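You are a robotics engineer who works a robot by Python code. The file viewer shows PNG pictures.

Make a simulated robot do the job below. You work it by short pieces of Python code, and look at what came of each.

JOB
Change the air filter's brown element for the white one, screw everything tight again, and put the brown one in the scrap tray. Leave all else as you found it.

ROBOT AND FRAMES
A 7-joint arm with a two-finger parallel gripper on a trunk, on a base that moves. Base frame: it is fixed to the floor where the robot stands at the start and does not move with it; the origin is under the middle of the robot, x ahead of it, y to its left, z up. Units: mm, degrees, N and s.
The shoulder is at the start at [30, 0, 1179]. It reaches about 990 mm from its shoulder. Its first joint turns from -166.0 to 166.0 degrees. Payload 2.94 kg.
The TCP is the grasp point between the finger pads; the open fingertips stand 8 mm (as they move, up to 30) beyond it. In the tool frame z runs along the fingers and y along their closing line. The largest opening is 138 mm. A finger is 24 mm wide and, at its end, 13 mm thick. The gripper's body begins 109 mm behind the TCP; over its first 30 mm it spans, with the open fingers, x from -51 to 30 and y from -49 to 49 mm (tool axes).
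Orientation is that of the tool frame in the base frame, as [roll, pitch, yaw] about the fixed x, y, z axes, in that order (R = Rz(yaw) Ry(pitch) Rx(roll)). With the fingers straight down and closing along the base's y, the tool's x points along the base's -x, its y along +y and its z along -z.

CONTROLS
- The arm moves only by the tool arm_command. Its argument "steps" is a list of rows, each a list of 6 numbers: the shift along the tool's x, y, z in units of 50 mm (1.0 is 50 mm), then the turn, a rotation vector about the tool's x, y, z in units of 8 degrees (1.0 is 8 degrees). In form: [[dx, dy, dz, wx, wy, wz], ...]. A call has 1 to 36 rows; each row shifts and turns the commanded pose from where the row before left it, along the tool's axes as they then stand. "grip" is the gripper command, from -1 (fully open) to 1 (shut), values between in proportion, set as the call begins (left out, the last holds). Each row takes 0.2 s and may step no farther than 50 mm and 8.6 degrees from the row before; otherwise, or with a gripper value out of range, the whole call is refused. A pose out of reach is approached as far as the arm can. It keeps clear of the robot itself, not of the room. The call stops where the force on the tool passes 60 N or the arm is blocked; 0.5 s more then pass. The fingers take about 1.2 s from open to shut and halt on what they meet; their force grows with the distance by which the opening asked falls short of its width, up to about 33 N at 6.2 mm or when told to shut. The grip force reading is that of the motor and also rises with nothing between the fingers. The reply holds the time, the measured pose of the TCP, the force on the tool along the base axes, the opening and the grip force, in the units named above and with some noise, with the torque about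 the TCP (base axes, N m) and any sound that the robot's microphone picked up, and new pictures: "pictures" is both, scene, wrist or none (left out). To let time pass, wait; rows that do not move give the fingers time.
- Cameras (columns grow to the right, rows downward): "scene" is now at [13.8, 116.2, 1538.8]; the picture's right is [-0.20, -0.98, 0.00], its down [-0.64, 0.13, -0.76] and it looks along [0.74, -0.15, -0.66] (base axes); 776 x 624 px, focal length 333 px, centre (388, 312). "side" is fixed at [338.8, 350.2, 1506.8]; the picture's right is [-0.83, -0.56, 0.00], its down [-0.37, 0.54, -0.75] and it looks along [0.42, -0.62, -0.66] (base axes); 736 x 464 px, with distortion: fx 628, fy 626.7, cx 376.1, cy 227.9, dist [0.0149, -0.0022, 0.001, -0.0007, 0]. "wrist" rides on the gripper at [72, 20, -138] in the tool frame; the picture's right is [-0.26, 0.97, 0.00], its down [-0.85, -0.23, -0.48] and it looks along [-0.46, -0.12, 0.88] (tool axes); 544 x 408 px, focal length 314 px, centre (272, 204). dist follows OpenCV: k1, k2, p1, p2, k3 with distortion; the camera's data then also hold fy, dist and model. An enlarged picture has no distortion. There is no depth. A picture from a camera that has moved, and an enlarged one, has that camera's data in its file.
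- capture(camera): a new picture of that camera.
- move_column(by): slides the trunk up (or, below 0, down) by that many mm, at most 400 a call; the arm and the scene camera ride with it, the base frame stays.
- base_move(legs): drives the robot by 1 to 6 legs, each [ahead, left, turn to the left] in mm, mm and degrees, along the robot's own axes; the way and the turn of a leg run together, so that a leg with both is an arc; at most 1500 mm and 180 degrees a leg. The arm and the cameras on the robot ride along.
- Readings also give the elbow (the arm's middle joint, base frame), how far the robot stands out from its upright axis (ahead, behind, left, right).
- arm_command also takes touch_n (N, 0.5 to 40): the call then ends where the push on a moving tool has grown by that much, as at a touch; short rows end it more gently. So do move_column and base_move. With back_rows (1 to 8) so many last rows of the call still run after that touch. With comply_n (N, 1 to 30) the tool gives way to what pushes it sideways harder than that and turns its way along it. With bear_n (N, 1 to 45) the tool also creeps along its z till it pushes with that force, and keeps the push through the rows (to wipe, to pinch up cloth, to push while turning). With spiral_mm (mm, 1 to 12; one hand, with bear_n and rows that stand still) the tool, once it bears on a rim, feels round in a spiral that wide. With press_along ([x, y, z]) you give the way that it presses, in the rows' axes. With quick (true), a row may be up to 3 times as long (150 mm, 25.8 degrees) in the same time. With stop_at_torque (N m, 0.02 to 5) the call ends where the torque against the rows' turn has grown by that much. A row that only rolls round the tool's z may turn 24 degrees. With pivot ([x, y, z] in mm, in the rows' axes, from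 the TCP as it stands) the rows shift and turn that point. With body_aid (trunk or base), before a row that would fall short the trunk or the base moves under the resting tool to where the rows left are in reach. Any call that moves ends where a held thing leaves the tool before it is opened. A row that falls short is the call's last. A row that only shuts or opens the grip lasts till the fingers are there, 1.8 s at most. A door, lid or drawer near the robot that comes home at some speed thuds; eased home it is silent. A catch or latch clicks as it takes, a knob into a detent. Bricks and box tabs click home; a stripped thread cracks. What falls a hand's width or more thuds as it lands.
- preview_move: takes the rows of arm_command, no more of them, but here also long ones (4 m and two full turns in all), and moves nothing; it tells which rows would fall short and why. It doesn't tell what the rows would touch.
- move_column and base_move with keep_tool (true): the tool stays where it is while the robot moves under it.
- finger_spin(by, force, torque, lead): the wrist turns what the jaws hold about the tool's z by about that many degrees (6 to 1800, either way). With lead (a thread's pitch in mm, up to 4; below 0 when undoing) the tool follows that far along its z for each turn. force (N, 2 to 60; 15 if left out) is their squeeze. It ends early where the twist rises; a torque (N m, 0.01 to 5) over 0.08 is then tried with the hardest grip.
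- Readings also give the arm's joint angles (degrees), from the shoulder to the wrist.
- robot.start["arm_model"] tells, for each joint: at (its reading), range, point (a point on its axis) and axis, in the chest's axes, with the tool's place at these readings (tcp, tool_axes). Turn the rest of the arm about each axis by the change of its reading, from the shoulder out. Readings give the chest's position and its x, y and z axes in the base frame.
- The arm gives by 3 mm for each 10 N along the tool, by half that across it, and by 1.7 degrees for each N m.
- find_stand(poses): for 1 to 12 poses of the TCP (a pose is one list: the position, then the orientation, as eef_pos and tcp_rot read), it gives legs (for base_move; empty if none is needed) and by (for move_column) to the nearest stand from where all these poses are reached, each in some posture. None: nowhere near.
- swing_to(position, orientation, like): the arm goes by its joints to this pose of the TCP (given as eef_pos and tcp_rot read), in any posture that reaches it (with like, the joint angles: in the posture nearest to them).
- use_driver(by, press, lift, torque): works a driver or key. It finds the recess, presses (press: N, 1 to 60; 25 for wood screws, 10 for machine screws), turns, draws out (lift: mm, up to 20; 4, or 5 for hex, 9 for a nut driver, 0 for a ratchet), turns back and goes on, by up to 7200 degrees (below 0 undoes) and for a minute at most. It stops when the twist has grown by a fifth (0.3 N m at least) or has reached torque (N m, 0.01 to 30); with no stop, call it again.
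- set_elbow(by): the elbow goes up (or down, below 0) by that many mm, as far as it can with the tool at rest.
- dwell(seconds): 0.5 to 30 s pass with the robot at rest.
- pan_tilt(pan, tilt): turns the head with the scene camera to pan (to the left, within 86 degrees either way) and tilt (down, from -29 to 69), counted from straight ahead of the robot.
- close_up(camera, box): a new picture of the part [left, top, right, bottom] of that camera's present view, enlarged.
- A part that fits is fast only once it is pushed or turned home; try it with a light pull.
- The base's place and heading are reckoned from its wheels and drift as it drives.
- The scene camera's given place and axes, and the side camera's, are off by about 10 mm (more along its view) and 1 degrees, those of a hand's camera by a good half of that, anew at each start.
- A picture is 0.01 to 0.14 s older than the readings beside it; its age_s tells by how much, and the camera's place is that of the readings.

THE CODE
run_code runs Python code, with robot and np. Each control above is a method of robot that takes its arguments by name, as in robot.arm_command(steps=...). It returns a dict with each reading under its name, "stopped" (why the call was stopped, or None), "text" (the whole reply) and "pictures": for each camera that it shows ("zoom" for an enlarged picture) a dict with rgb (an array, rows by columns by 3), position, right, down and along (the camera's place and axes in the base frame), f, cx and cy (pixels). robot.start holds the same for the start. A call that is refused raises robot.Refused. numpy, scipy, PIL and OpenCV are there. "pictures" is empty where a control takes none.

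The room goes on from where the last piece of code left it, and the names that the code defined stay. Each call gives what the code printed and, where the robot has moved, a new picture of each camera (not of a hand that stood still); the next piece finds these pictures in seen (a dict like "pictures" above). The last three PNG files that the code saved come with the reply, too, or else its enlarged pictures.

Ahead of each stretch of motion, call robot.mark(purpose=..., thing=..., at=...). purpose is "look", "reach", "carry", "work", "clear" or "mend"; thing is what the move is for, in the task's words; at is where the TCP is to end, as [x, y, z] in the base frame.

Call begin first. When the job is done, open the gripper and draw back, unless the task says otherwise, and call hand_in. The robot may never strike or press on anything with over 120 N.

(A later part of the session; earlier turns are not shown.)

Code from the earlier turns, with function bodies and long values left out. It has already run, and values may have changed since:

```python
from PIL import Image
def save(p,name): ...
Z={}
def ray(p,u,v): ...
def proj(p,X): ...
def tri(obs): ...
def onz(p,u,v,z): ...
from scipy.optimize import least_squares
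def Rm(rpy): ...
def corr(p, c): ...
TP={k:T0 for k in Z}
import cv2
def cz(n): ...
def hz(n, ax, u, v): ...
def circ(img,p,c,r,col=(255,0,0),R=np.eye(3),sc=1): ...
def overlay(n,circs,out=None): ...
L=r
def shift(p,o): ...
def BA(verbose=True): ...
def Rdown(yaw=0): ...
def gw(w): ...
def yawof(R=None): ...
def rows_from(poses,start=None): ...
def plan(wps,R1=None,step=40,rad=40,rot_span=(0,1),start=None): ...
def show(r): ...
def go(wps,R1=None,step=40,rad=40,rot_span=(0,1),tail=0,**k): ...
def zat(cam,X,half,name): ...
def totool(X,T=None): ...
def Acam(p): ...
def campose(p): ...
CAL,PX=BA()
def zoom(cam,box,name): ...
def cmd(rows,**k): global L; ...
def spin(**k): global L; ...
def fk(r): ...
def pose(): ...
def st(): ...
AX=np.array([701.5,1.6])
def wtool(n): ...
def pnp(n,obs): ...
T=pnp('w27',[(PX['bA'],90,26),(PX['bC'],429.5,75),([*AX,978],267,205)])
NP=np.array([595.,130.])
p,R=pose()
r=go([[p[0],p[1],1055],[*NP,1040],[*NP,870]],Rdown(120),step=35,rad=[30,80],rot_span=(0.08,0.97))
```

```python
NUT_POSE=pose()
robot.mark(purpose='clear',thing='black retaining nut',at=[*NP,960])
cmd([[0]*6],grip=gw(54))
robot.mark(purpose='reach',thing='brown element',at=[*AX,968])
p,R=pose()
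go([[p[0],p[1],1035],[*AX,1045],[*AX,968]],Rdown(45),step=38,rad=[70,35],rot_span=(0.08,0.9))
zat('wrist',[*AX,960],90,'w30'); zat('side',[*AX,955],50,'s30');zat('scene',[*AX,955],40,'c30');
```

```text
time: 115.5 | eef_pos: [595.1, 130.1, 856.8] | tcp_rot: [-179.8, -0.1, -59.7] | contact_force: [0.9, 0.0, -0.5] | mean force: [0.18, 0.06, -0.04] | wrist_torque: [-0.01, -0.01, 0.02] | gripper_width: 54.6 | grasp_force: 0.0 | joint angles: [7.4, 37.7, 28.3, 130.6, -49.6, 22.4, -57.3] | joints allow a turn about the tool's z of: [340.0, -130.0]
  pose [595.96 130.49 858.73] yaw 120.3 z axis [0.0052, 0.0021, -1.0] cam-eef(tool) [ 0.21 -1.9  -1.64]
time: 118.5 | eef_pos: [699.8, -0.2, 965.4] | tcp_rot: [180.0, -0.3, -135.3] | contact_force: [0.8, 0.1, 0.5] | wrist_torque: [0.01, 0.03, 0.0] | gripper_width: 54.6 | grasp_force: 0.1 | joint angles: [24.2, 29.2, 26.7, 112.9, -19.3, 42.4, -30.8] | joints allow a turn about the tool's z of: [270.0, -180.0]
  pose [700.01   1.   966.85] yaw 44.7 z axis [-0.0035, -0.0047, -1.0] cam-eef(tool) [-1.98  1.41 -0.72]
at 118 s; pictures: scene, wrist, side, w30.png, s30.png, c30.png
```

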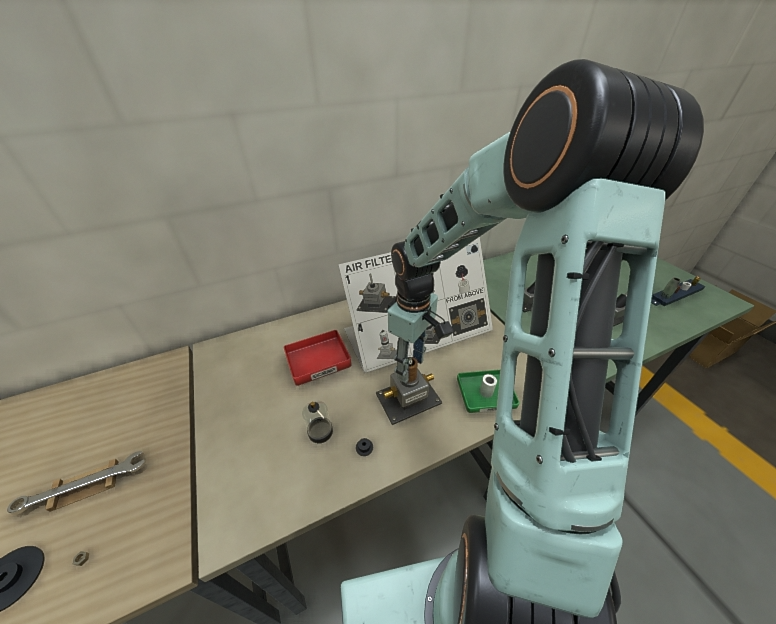

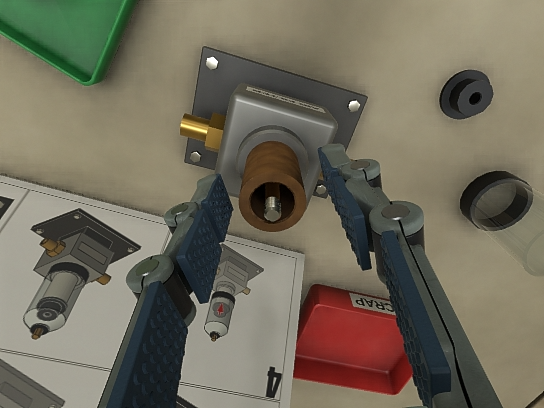

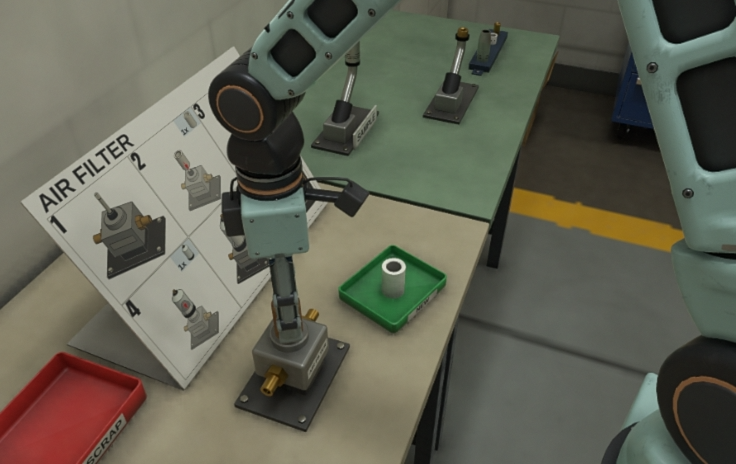

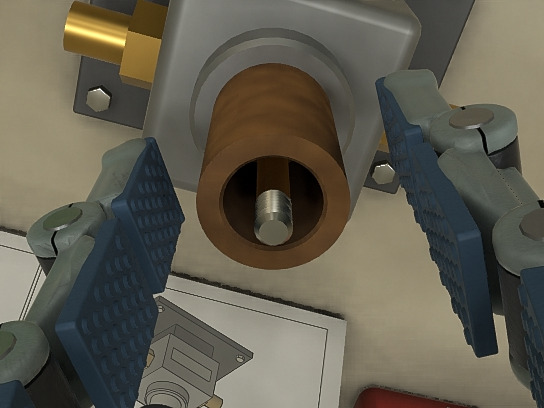

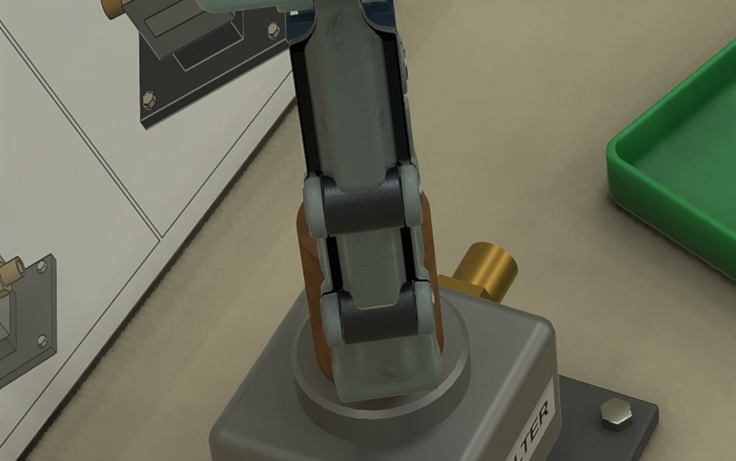

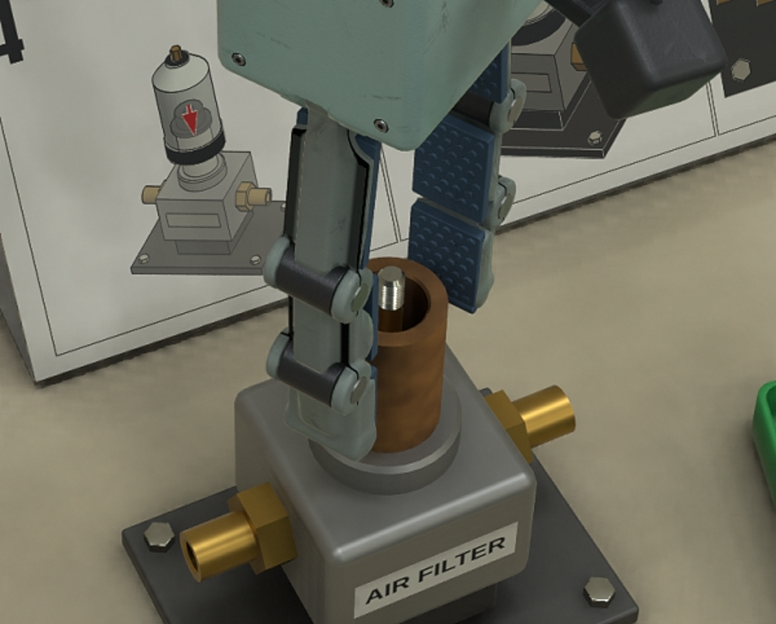

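```python
print('stud top',hz('c30',AX,392,273))
sc=[onz(cz('c11'),u,v,849) for u,v in [(49,265),(342,172),(421,330),(106,447)]]; print(sc,np.mean(sc,0))
SP=np.mean(sc,0)[:2]+[-8,3]
robot.mark(purpose='reach',thing='brown element',at=[*AX,968])
cmd([[0]*6],grip=gw(29))
assert 28<L['gripper_width']<37
robot.mark(purpose='carry',thing='brown element',at=[*SP,878])
p,R=pose()
rows=plan([[p[0],p[1],1075],[*SP,1050],[*SP,890]],Rdown(15),step=42,rad=[38,90],rot_span=(0.2,0.9))
print(robot.preview_move(steps=rows)['text'])
r=cmd(rows)
if not r['stopped']:
    cmd([[0,0,2/50,0,0,0]]*10,touch_n=2.5)
zat('scene',[*SP,850],50,'c31'); 
```

```text
stud top (np.float64(972.5), -0.3)
[array([923.21, 317.18, 849.  ]), array([961.21, 162.21, 849.  ]), array([839.91, 132.31, 849.  ]), array([798.12, 286.2 , 849.  ])] [880.61 224.47 849.  ]
time: 119.2 | eef_pos: [699.7, -0.2, 965.4] | tcp_rot: [180.0, -0.3, -135.3] | contact_force: [0.6, 0.3, 0.3] | mean force: [-0.03, 0.29, -0.05] | wrist_torque: [-0.01, -0.03, 0.01] | gripper_width: 33.7 | grasp_force: 21.6 | joint angles: [24.2, 29.2, 26.7, 112.9, -19.3, 42.4, -30.8] | joints allow a turn about the tool's z of: [270.0, -180.0]
  pose [699.92   1.   966.85] yaw 44.7 z axis [-0.0034, -0.0048, -1.0] cam-eef(tool) [-1.98  1.39 -0.72]
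every row is in reach
time: 122.5 | eef_pos: [872.1, 226.8, 890.4] | tcp_rot: [-179.9, 0.1, -165.0] | contact_force: [-1.0, -0.2, 0.0] | wrist_torque: [0.0, 0.03, -0.02] | gripper_width: 33.7 | grasp_force: 21.9 | joint angles: [-9.3, 63.2, 19.5, 60.1, -20.3, 59.6, 13.8] | joints allow a turn about the tool's z of: [190.0, -200.0]
  pose [871.69 227.14 892.13] yaw 15.1 z axis [0.0048, -0.0018, -1.0] cam-eef(tool) [ 0.59  0.86 -1.26]
time: 124.5 | eef_pos: [871.9, 228.5, 878.7] | tcp_rot: [-180.0, 0.1, -165.0] | contact_force: [0.1, -0.6, 0.8] | wrist_torque: [0.02, 0.04, 0.02] | gripper_width: 33.7 | grasp_force: 22.2 | joint angles: [-9.6, 64.5, 19.2, 59.4, -20.4, 59.0, 13.7] | joints allow a turn about the tool's z of: [180.0, -200.0] | stopped in row 8: the force on the tool changed by as much as was asked; the commanded pose now lies on the row's line, as far along as the tool got
  pose [871.92 228.65 880.52] yaw 15.0 z axis [0.0045, -0.0031, -1.0] cam-eef(tool) [-0.14  0.26 -1.44]
at 125 s; pictures: scene, wrist, side, c31.png
```

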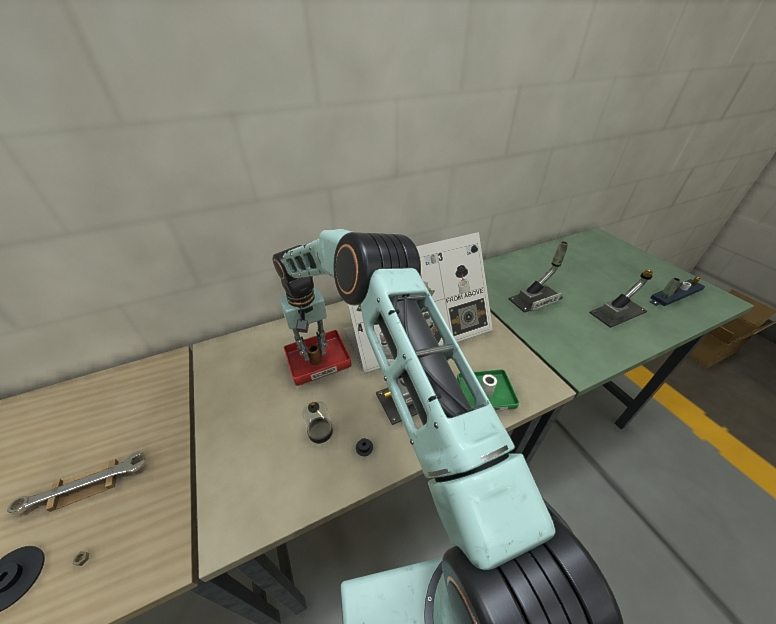

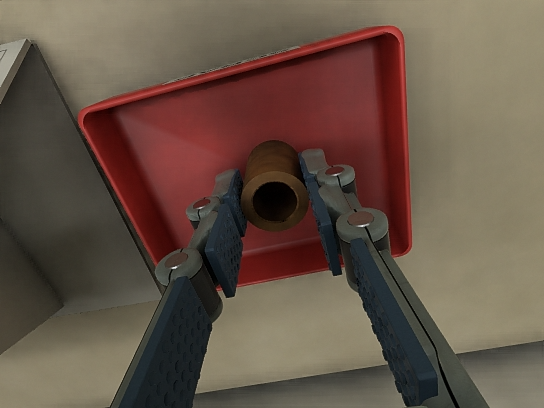

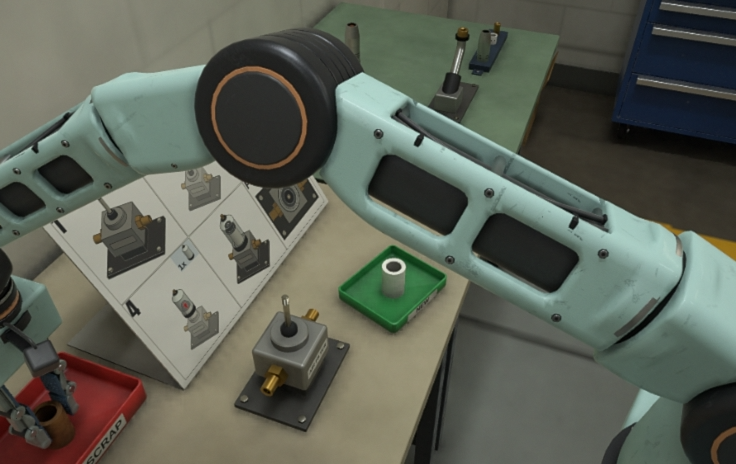

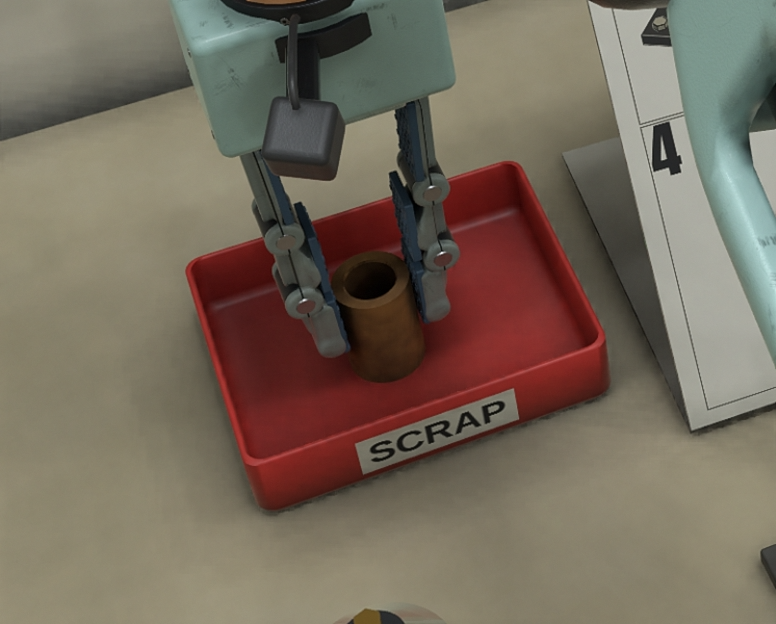

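```python
zat('side',[*AX,935],45,'s32')
WP=PX['white'][:2].copy()
robot.mark(purpose='clear',thing='brown element',at=[*SP,980])
cmd([[0]*6],grip=gw(56))
robot.mark(purpose='reach',thing='white element',at=[*WP,880])
p,R=pose()
go([[p[0],p[1],1050],[*WP,1050],[*WP,880]],Rdown(10),step=47,rad=[105,100],rot_span=(0.15,0.85))
zat('wrist',[*WP,870],90,'w32'); zat('side',[*WP,860],50,'s33');
```

```text
time: 125.3 | eef_pos: [871.9, 228.5, 878.6] | tcp_rot: [-180.0, 0.1, -165.0] | contact_force: [-0.1, 0.4, 0.7] | mean force: [-0.07, -0.16, 0.44] | wrist_torque: [-0.01, -0.02, 0.0] | gripper_width: 56.0 | grasp_force: 0.1 | joint angles: [-9.6, 64.5, 19.2, 59.4, -20.4, 59.0, 13.7] | joints allow a turn about the tool's z of: [180.0, -200.0]
  pose [871.92 228.65 880.42] yaw 15.1 z axis [0.0044, -0.0031, -1.0] cam-eef(tool) [-0.13  0.27 -1.43]
time: 129.4 | eef_pos: [683.0, -201.1, 876.5] | tcp_rot: [179.5, -0.1, -169.8] | contact_force: [0.6, 1.2, 0.0] | wrist_torque: [-0.02, 0.01, 0.0] | gripper_width: 56.0 | grasp_force: 0.1 | joint angles: [37.9, 42.4, 13.2, 105.9, -15.2, 33.8, -25.6] | joints allow a turn about the tool's z of: [260.0, -180.0]
  pose [ 682.88 -201.56  878.11] yaw 10.1 z axis [0.0009, 0.0072, -1.0] cam-eef(tool) [ 0.4  -0.83 -1.03]
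at 129 s; pictures: scene, wrist, side, s32.png, w32.png, s33.png
```

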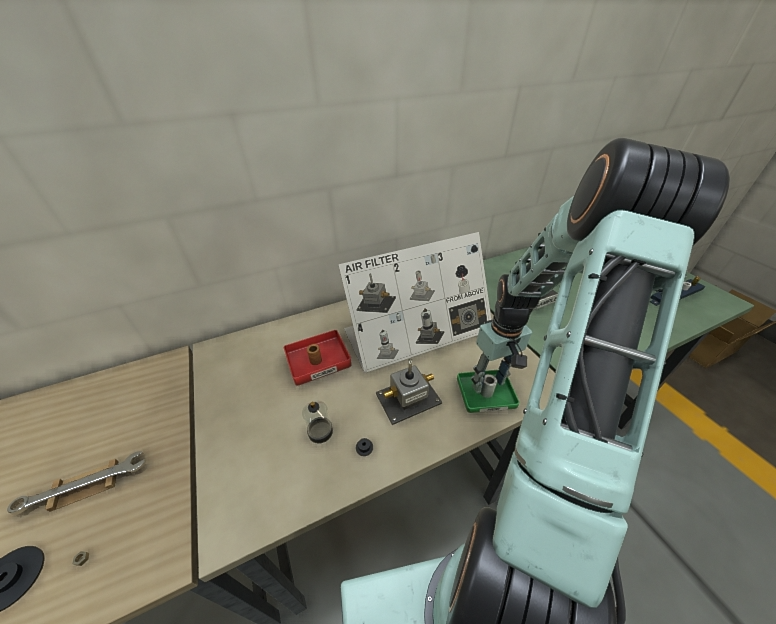

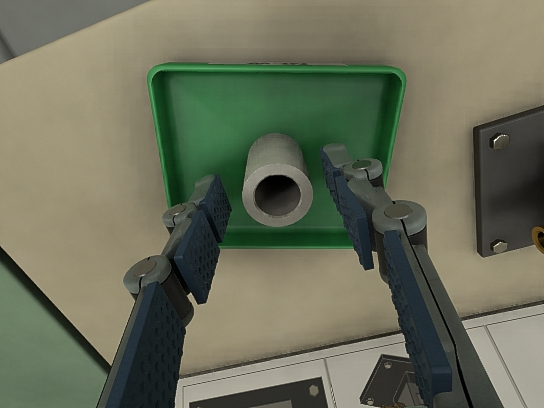

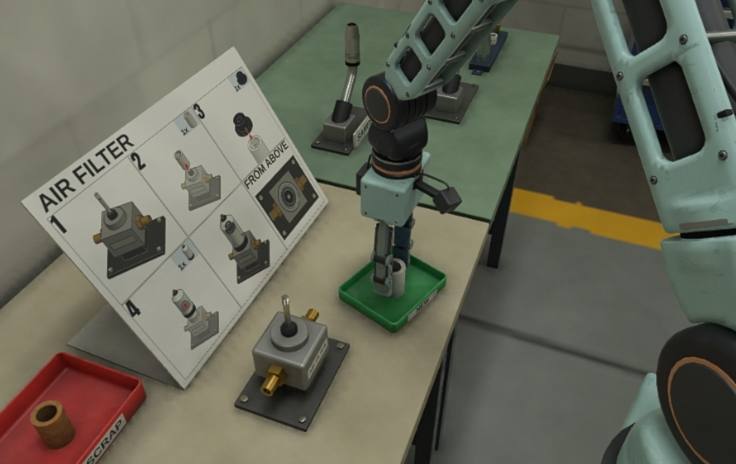

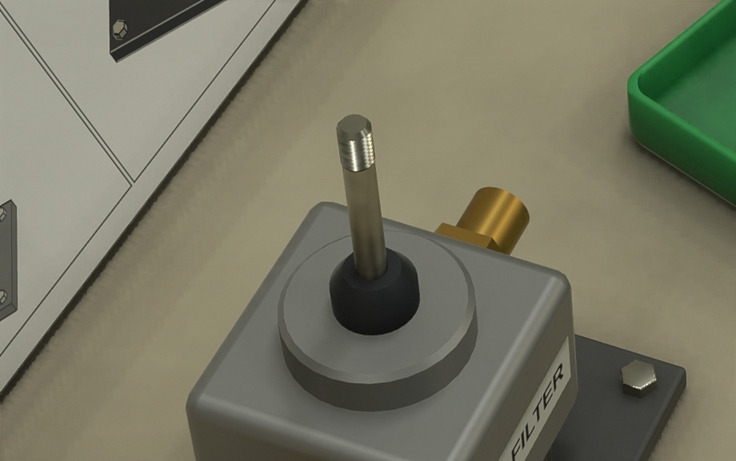

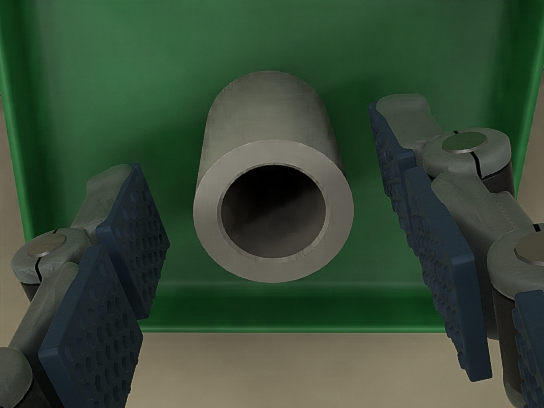

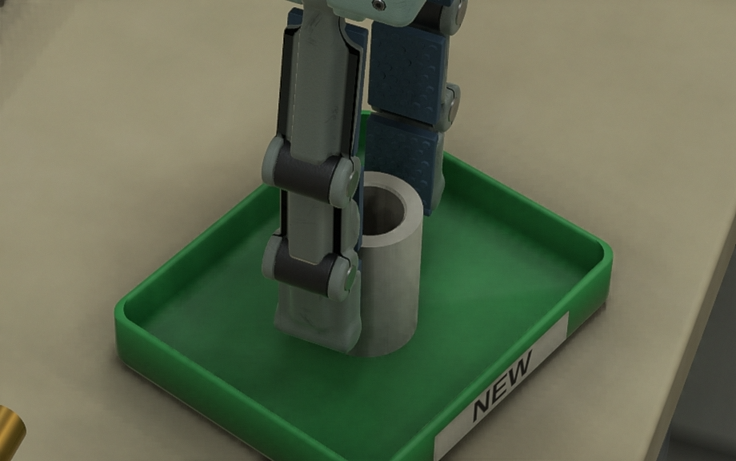

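```python
from scipy.ndimage import map_coordinates, gaussian_filter
def fitcirc(q,pts,r=None,z=None,x0=(0,0,8,17)):
    def un(x): return x[0],x[1],(x[2] if z is None else z),(x[3] if r is None else r)
    def res(x):
        a,b,c,d=un(x); return [np.hypot(*(onz(q,u,v,c)[:2]-[a,b]))-d for u,v in pts]
    s=least_squares(res,x0,loss='soft_l1',f_scale=.2); return np.array(un(s.x)),float(np.sqrt(np.mean(s.fun**2)))
print('brown',fitcirc(wtool('w30'),[(197,200),(349,200),(273,135),(273,269.5)],r=17))
print('white',fitcirc(wtool('w32'),[(193,210),(353.5,210),(273,139.5),(273,283)],r=17))
print('white',fitcirc(wtool('w32'),[(193,210),(353.5,210),(273,139.5),(273,283)],z=6))
print('stud in tool w30',onz(wtool('w30'),273,233,-4.5))
print('stud top',hz('s32',AX,353.5,125))
overlay('s32',[([*AX,972],3),([*AX,910],10.5),([*AX,919],10.5),([*AX,924],7.5),([*AX,910],22.5)])
```

```text
brown (array([-2.27, -1.38,  8.14, 17.  ]), 0.021890601608028998)
white (array([ 3.69,  2.7 ,  2.38, 17.  ]), 0.013234602406956602)
white (array([ 1.89,  2.31,  6.  , 17.46]), 0.013590359952105896)
stud in tool w30 [-1.91 -1.37 -4.5 ]
stud top (np.float64(971.6), 0.3)
at 129 s; pictures: s32o.png
```

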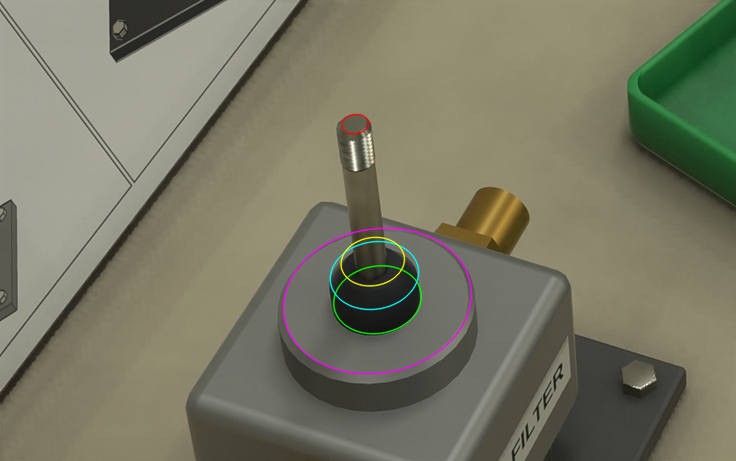

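```python
def wworld(n,T):
    q=wtool(n); return dict(q,position=T[0]+T[1]@q['position'],right=T[1]@q['right'],down=T[1]@q['down'],along=T[1]@q['along'])
T=TP['w32']; qw=wworld('w32',T)
for nm,a,b in [('ft -y',(137,164),(428,215)),('jd +y',(464,141),(352,275)),('jd -y',(43,246),(453,106))]:
    X,e=tri([(qw,*a),(cz('s33'),*b)]); print(nm,X,totool(X,T),e)
c=proj(wtool('w32'),[1.89,2.31,6]); X,e=tri([(qw,*c),(cz('s4'),485.5,79.5)]); print('white top',X,totool(X,T),e)
def ovt(n,circs,out=None):
    img=Z[n]['rgb'].copy(); p=wtool(n); img=cv2.resize(img,None,fx=2,fy=2,interpolation=cv2.INTER_CUBIC)
    cols=[(255,0,0),(0,255,0),(0,255,255),(255,255,0),(255,0,255)]
    for i,(c,r) in enumerate(circs): circ(img,p,c,r,cols[i%5],sc=2)
    Image.fromarray(img).save(out or n+'o.png')
ovt('w32',[([3.69,2.7,2.4],17),([3.69,2.7,52.9],17),([1.89,2.31,6],17),([1.89,2.31,56.5],17)])
ovt('w30',[([-2.27,-1.38,8.14],17),([-2.27,-1.38,58.6],17)])
```

```text
ft -y [ 677.14 -233.33  842.42] [ 11.27 -30.53  35.46] [0.9, 0.9]
jd +y [ 661.4  -162.32  883.59] [14.28 42.42 -5.21] [0.9, 0.9]
jd -y [ 678.45 -247.91  879.83] [ 12.44 -44.85  -2.05] [0.9, 0.9]
white top [ 679.54 -199.59  871.81] [2.96 2.47 6.31] [1.1, 1.1]
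at 129 s; pictures: w32o.png, w30o.png
```

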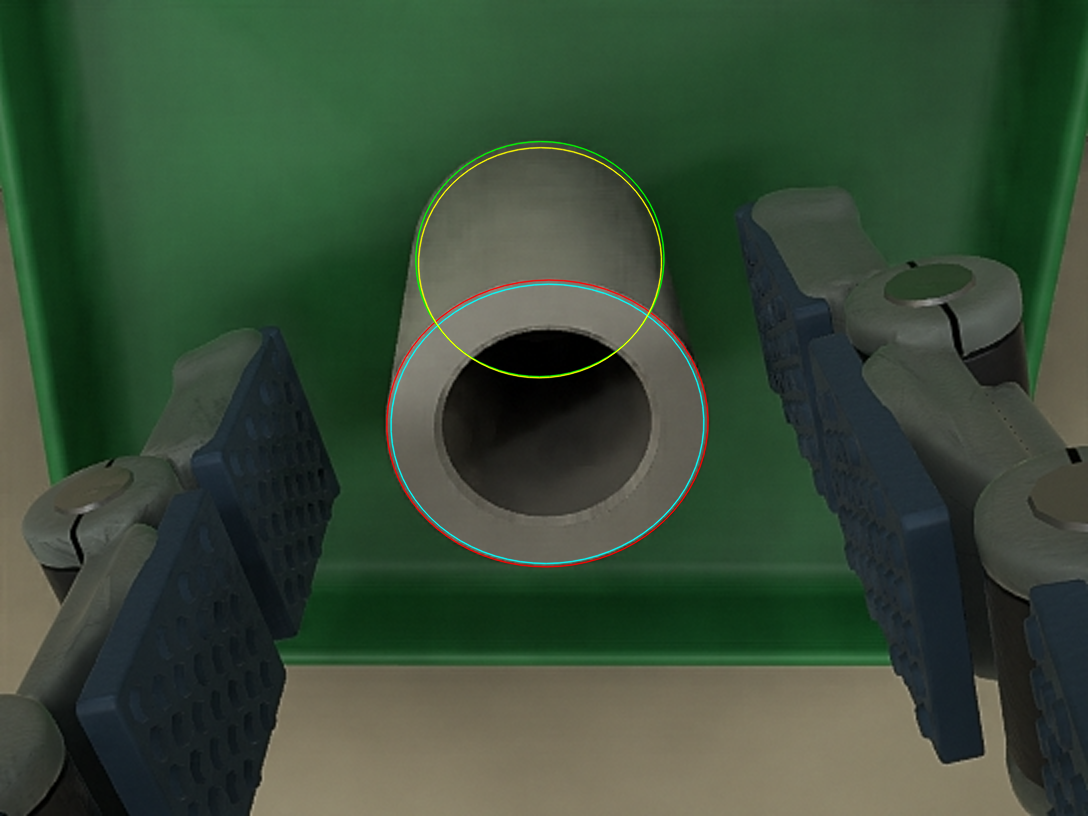

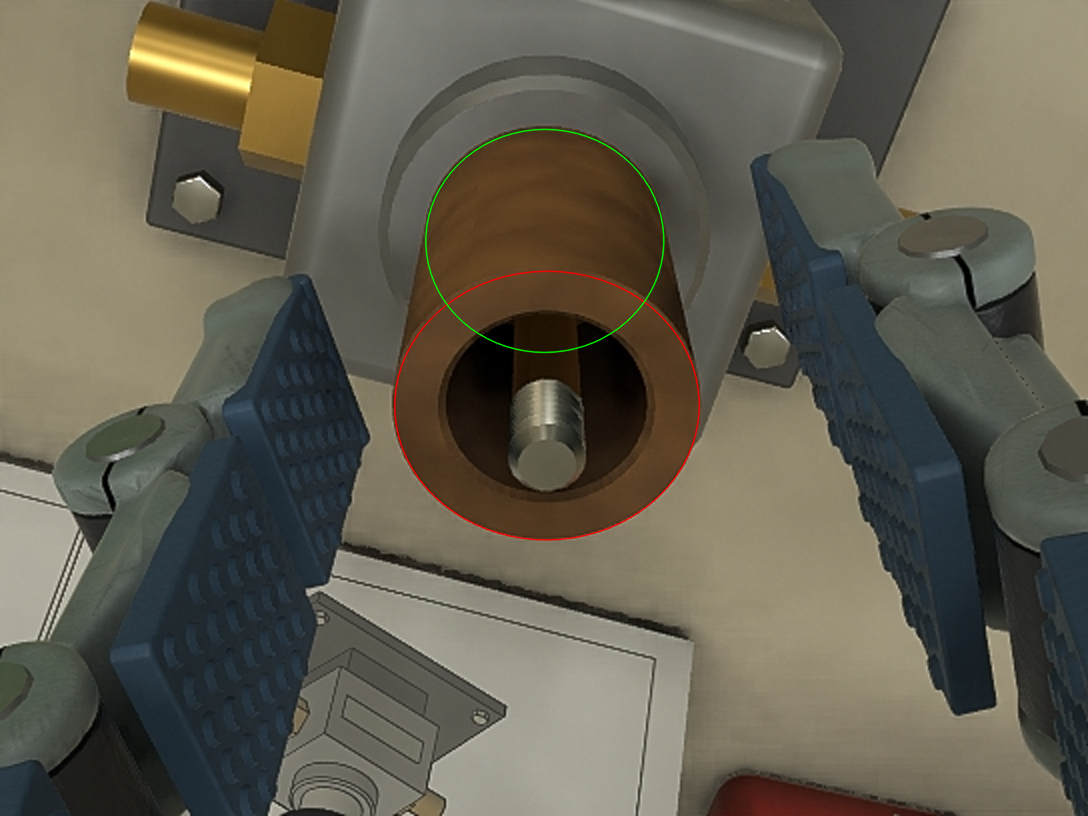

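```python
p,R=pose()
tgt=p+R@[3.7,2.6,-2]
robot.mark(purpose='reach',thing='white element',at=[float(x) for x in tgt])
cmd(rows_from([(tgt,Rdown(10))]))
cmd([[0]*6],grip=gw(28.5))
assert 30<L['gripper_width']<37
zat('wrist',[*WP,870],90,'w34')
robot.mark(purpose='carry',thing='white element',at=[*AX,965])
p,R=pose()
go([[p[0],p[1],1065],[*AX,1065],[*AX,1036]],Rdown(10),step=40,rad=[90,25])
zat('wrist',[*AX,1020],90,'w35'); zat('side',[*AX,990],55,'s35');zat('scene',[*AX,985],40,'c35');
```

```text
time: 130.0 | eef_pos: [677.6, -200.0, 878.2] | tcp_rot: [180.0, -0.2, -169.9] | contact_force: [0.1, -0.1, 0.1] | wrist_torque: [0.01, 0.0, -0.01] | gripper_width: 56.0 | grasp_force: 0.0 | joint angles: [37.5, 41.4, 12.8, 107.1, -15.6, 33.2, -25.0] | joints allow a turn about the tool's z of: [260.0, -180.0]
  pose [ 678.45 -199.4   879.83] yaw 10.2 z axis [-0.0018, -0.0004, -1.0] cam-eef(tool) [-1.88  0.89 -1.07]
time: 131.1 | eef_pos: [677.6, -200.0, 878.3] | tcp_rot: [180.0, -0.2, -169.9] | contact_force: [-0.2, 0.3, -0.6] | mean force: [0.16, 0.0, 0.21] | wrist_torque: [-0.03, -0.03, 0.0] | gripper_width: 32.8 | grasp_force: 19.5 | joint angles: [37.5, 41.5, 12.8, 107.1, -15.5, 33.2, -25.0] | joints allow a turn about the tool's z of: [260.0, -180.0]
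  pose [ 678.49 -199.35  879.93] yaw 10.2 z axis [-0.002, -0.0005, -1.0] cam-eef(tool) [-1.97  0.96 -1.06]
time: 134.0 | eef_pos: [698.9, 0.5, 1033.6] | tcp_rot: [180.0, -0.2, -169.9] | contact_force: [0.4, 0.9, 0.5] | wrist_torque: [0.05, 0.01, 0.0] | gripper_width: 32.8 | grasp_force: 18.9 | joint angles: [22.2, 21.3, 23.8, 110.2, -10.8, 50.9, -3.2] | joints allow a turn about the tool's z of: [190.0, -210.0]
  pose [ 699.7     1.27 1035.14] yaw 10.1 z axis [-0.0018, -0.0012, -1.0] cam-eef(tool) [-1.83  1.23 -0.88]
at 134 s; pictures: scene, wrist, side, w35.png, s35.png, c35.png
```

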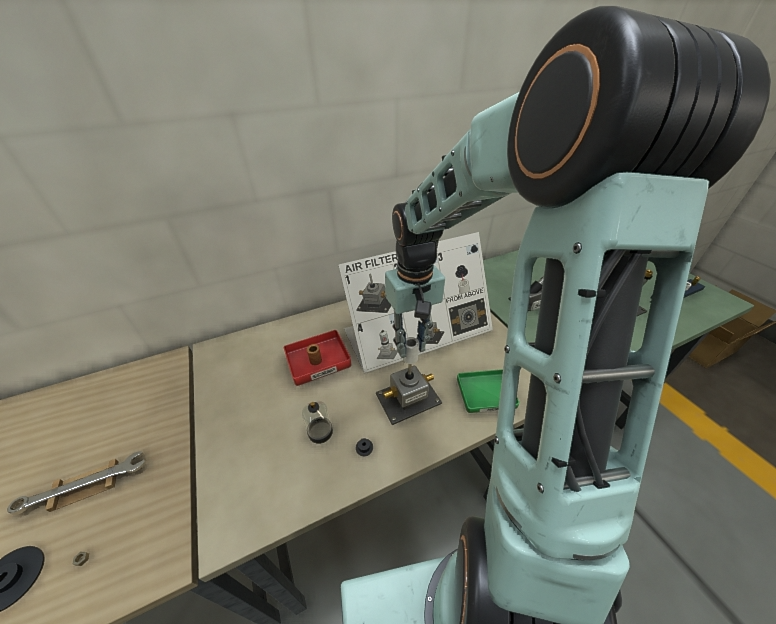

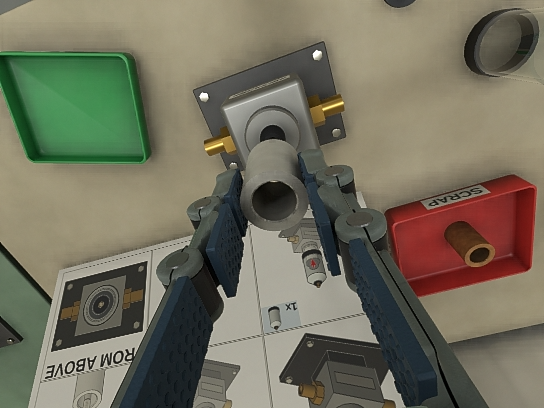

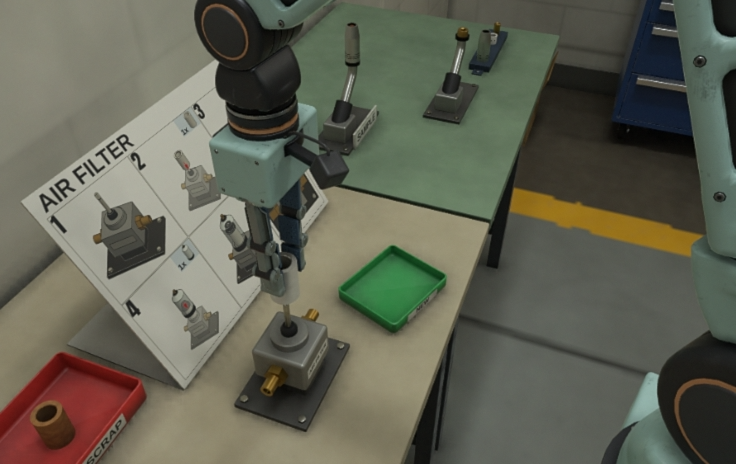

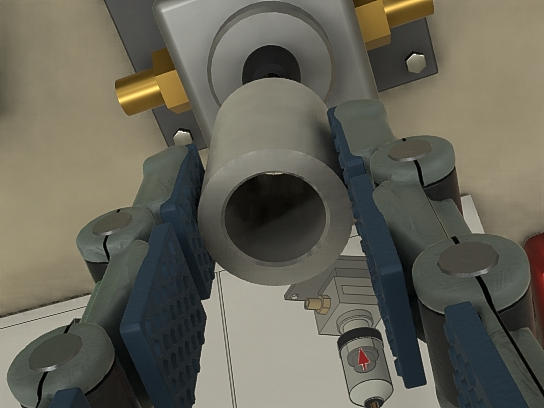

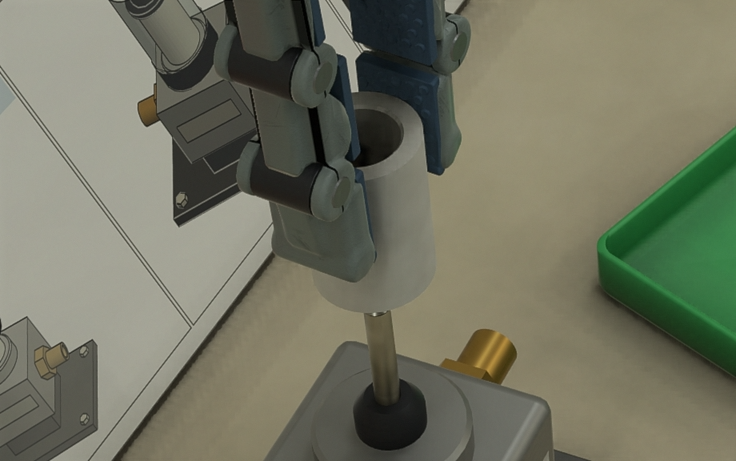

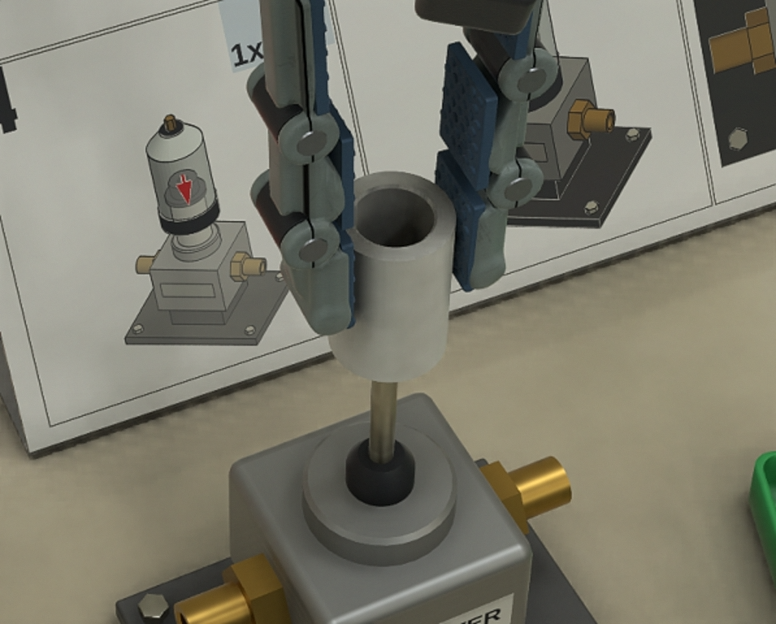

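```python
c,_=fitcirc(wtool('w35'),[(197,216),(353.5,216),(275,147),(275,285.5)],r=17); print(c)
Z['w35f']=dict(seen['wrist'],cam='wrist',stand=1);TP['w35f']=TP['w35']
T=pnp('w35',[(PX['bC'],416,63.5),(PX['bD'],182.5,138)]+[(PX[k],*proj(Z['w35'],ray(Z['w35f'],u,v)[0]+ray(Z['w35f'],u,v)[1]*300)) for k,u,v in [('bA',204.3,97),('bB',318.3,55.3)]])
top=T[0]+T[1]@c[:3]; bot=T[0]+T[1]@(c[:3]+[0,0,50.5]); print(top,bot)
# silhouettes of the element's foot against the stud's axis
for n,a,b in [('c35',(329,338),(448,338)),('s35',(314,272),(436,264))]:
    print(n,hz(n,AX,*a),hz(n,AX,*b))
print('stud',hz('c35',AX,384,395),hz('s35',AX,378.5,325))
overlay('s35',[(top,17),(bot,17)]);overlay('c35',[(top,17),(bot,17)]); ovt('w35',[(c[:3],17),(c[:3]+[0,0,50.5],17),(totool([*AX,910],T),10.5)])
```

```text
[ 0.18  0.28  4.75 17.  ]
pnp [ 699.32    1.7  1034.92] [-0.38  0.43 -0.21  0.03  0.    0.02] [ 0.6 -0.2  0.2  0.5  0.1 -0.8 -0.7  0.5]
[ 699.09    1.94 1030.18] [698.99   1.9  979.68]
c35 (np.float64(974.0), 16.8) (np.float64(977.2), -17.6)
s35 (np.float64(977.9), 16.1) (np.float64(974.4), -17.5)
stud (np.float64(949.1), 0.1) (np.float64(952.1), 0.4)
at 134 s; pictures: s35o.png, c35o.png, w35o.png
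```

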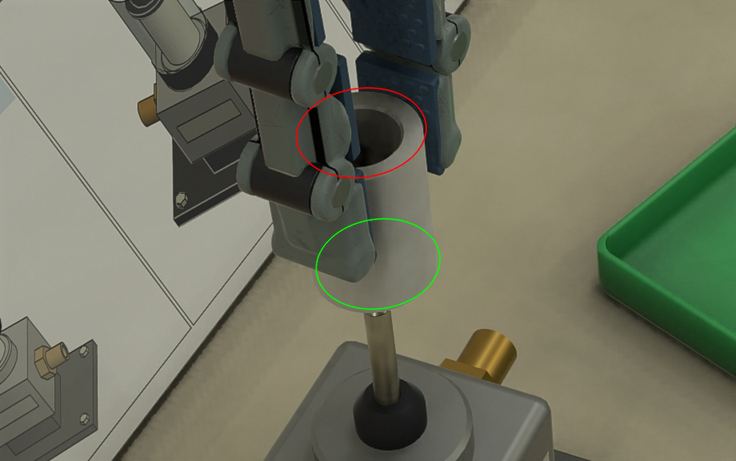

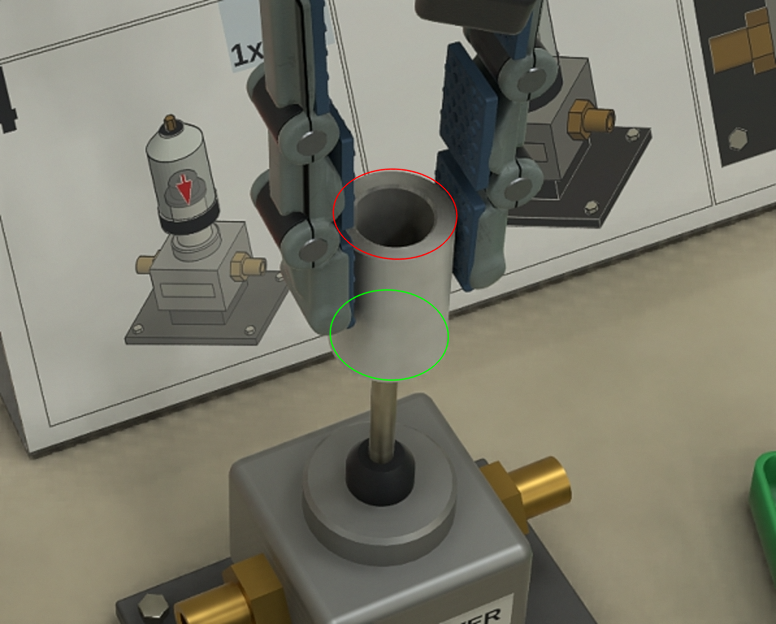

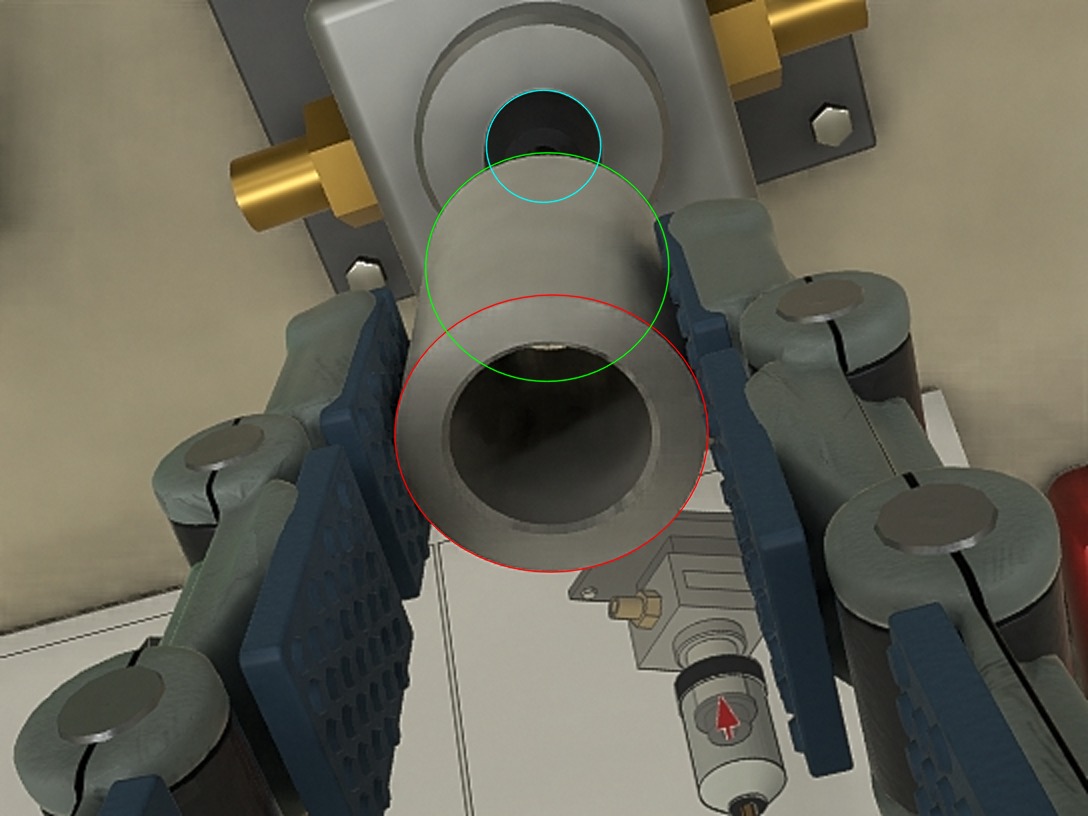

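```python
robot.mark(purpose='carry',thing='white element',at=[*AX,967])
p,R=pose()
r=go([p+[1.9,-0.1,-10],p+[1.9,-0.1,-50]],Rdown(10),step=18,rad=5)
if not r['stopped']:
    cmd([[0,0,2/50,0,0,0]]*12,touch_n=7)
zat('wrist',[*AX,960],90,'w36'); zat('side',[*AX,945],50,'s36');zat('scene',[*AX,945],40,'c36');
overlay('s36',[([*AX,910],17),([*AX,960.5],17)])
```

```text
time: 135.2 | eef_pos: [702.0, -0.3, 983.5] | tcp_rot: [179.8, -0.2, -170.4] | contact_force: [0.5, 1.0, 0.8] | wrist_torque: [0.0, 0.0, 0.01] | gripper_width: 32.8 | grasp_force: 18.8 | joint angles: [20.1, 26.7, 21.6, 111.9, -13.7, 44.1, -0.4] | joints allow a turn about the tool's z of: [230.0, -210.0]
  pose [702.02   0.2  985.28] yaw 9.7 z axis [-0.0033, -0.0006, -1.0] cam-eef(tool) [-0.19  0.98 -1.36]
time: 138.0 | eef_pos: [700.8, 0.0, 966.4] | tcp_rot: [179.8, -0.3, -170.4] | contact_force: [-2.4, -0.7, -0.1] | wrist_torque: [-0.01, 0.07, -0.02] | gripper_width: 32.8 | grasp_force: 19.5 | joint angles: [19.4, 28.6, 20.7, 112.3, -14.6, 42.0, 0.3] | joints allow a turn about the tool's z of: [240.0, -210.0] | stopped in row 11: the force on the tool changed by as much as was asked; the commanded pose now lies on the row's line, as far along as the tool got
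  pose [701.93   0.68 968.25] yaw 9.7 z axis [-0.0054, -0.0003, -1.0] cam-eef(tool) [-2.43  0.97 -1.52]
at 138 s; pictures: scene, wrist, side, s36.png, c36.png, s36o.png
```

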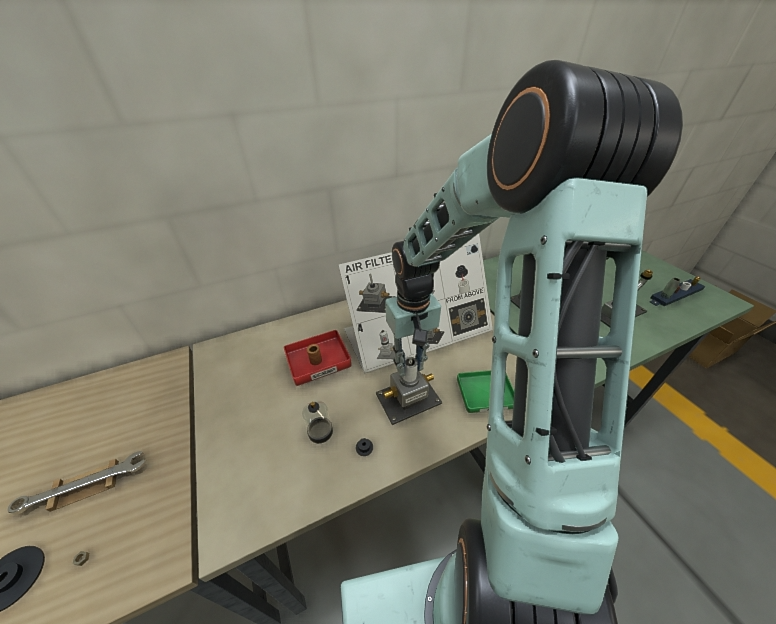

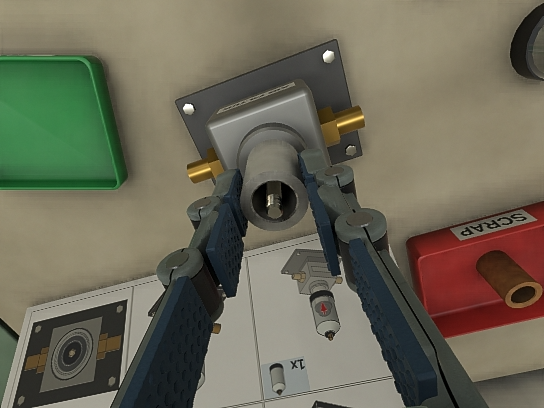

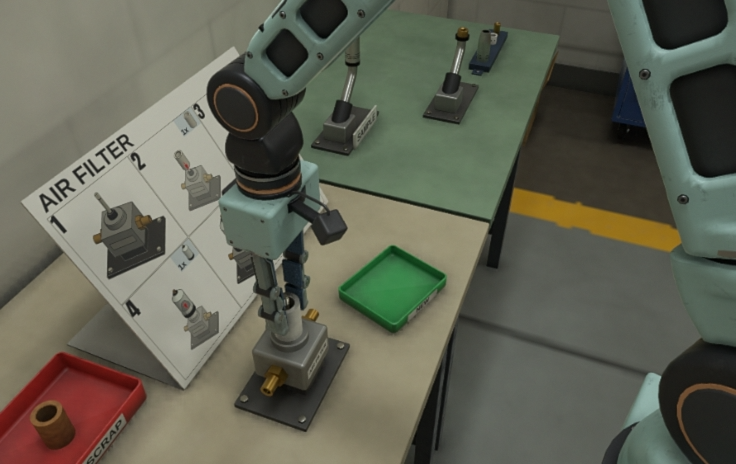

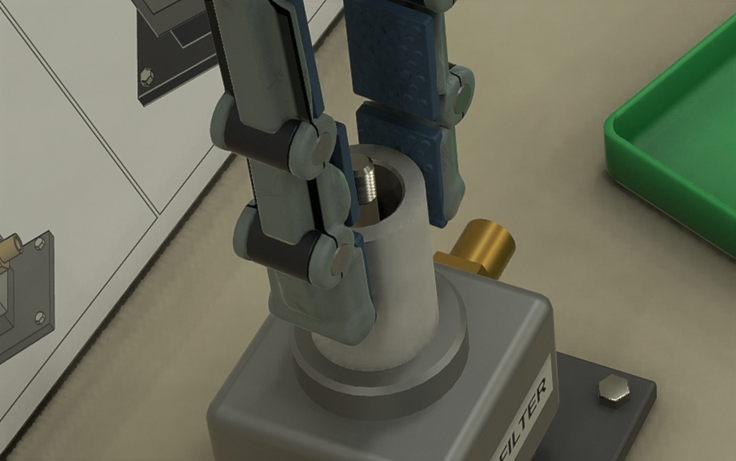

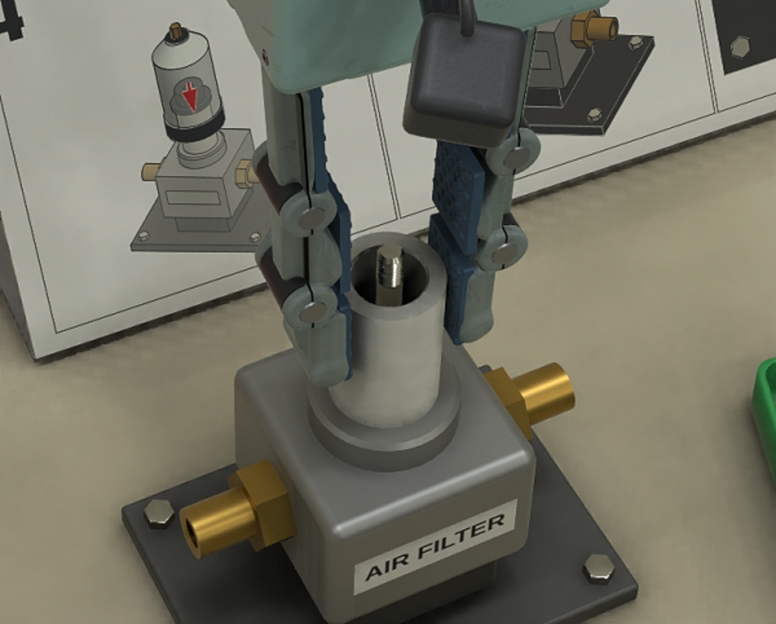

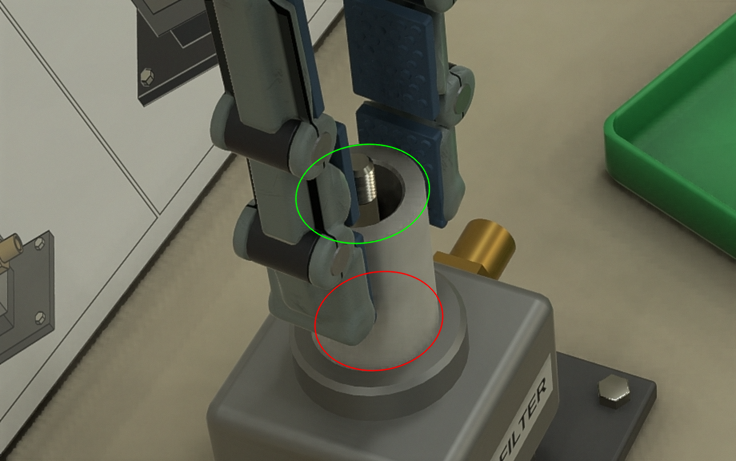

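```python
robot.mark(purpose='clear',thing='white element',at=[*AX,1030])
cmd([[0]*6],grip=gw(50))
NP=np.array([595.3,129.7])
robot.mark(purpose='reach',thing='black retaining nut',at=[*NP,859])
p,R=pose()
go([[p[0],p[1],1045],[*NP,1035],[*NP,876]],Rdown(120.3),step=38,rad=[32,80],rot_span=(0.08,0.95))
zat('wrist',[*NP,837],80,'w37'); zat('scene',[*NP,845],40,'c37');
```

```text
time: 138.7 | eef_pos: [702.7, 0.2, 965.9] | tcp_rot: [-179.9, 0.2, -170.4] | contact_force: [0.1, 0.6, -0.1] | mean force: [-0.41, 0.2, 0.03] | wrist_torque: [0.02, -0.01, -0.02] | gripper_width: 50.5 | grasp_force: 0.0 | joint angles: [19.3, 28.4, 20.6, 112.8, -14.8, 41.2, 0.5] | joints allow a turn about the tool's z of: [240.0, -210.0]
  pose [702.55   0.98 967.86] yaw 9.6 z axis [0.0054, -0.0029, -1.0] cam-eef(tool) [ 0.01  1.57 -1.73]
time: 142.7 | eef_pos: [590.9, 130.6, 875.1] | tcp_rot: [179.5, 0.2, -59.6] | contact_force: [0.5, 0.0, 0.2] | wrist_torque: [0.0, 0.04, 0.03] | gripper_width: 50.5 | grasp_force: 0.1 | joint angles: [10.3, 35.6, 31.9, 130.7, -45.1, 25.4, -61.7] | joints allow a turn about the tool's z of: [340.0, -130.0]
  pose [592.04 130.51 876.91] yaw 120.4 z axis [-0.0095, 0.0005, -1.0] cam-eef(tool) [ 1.29 -1.85 -1.45]
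at 143 s; pictures: scene, wrist, side, w37.png, c37.png
```

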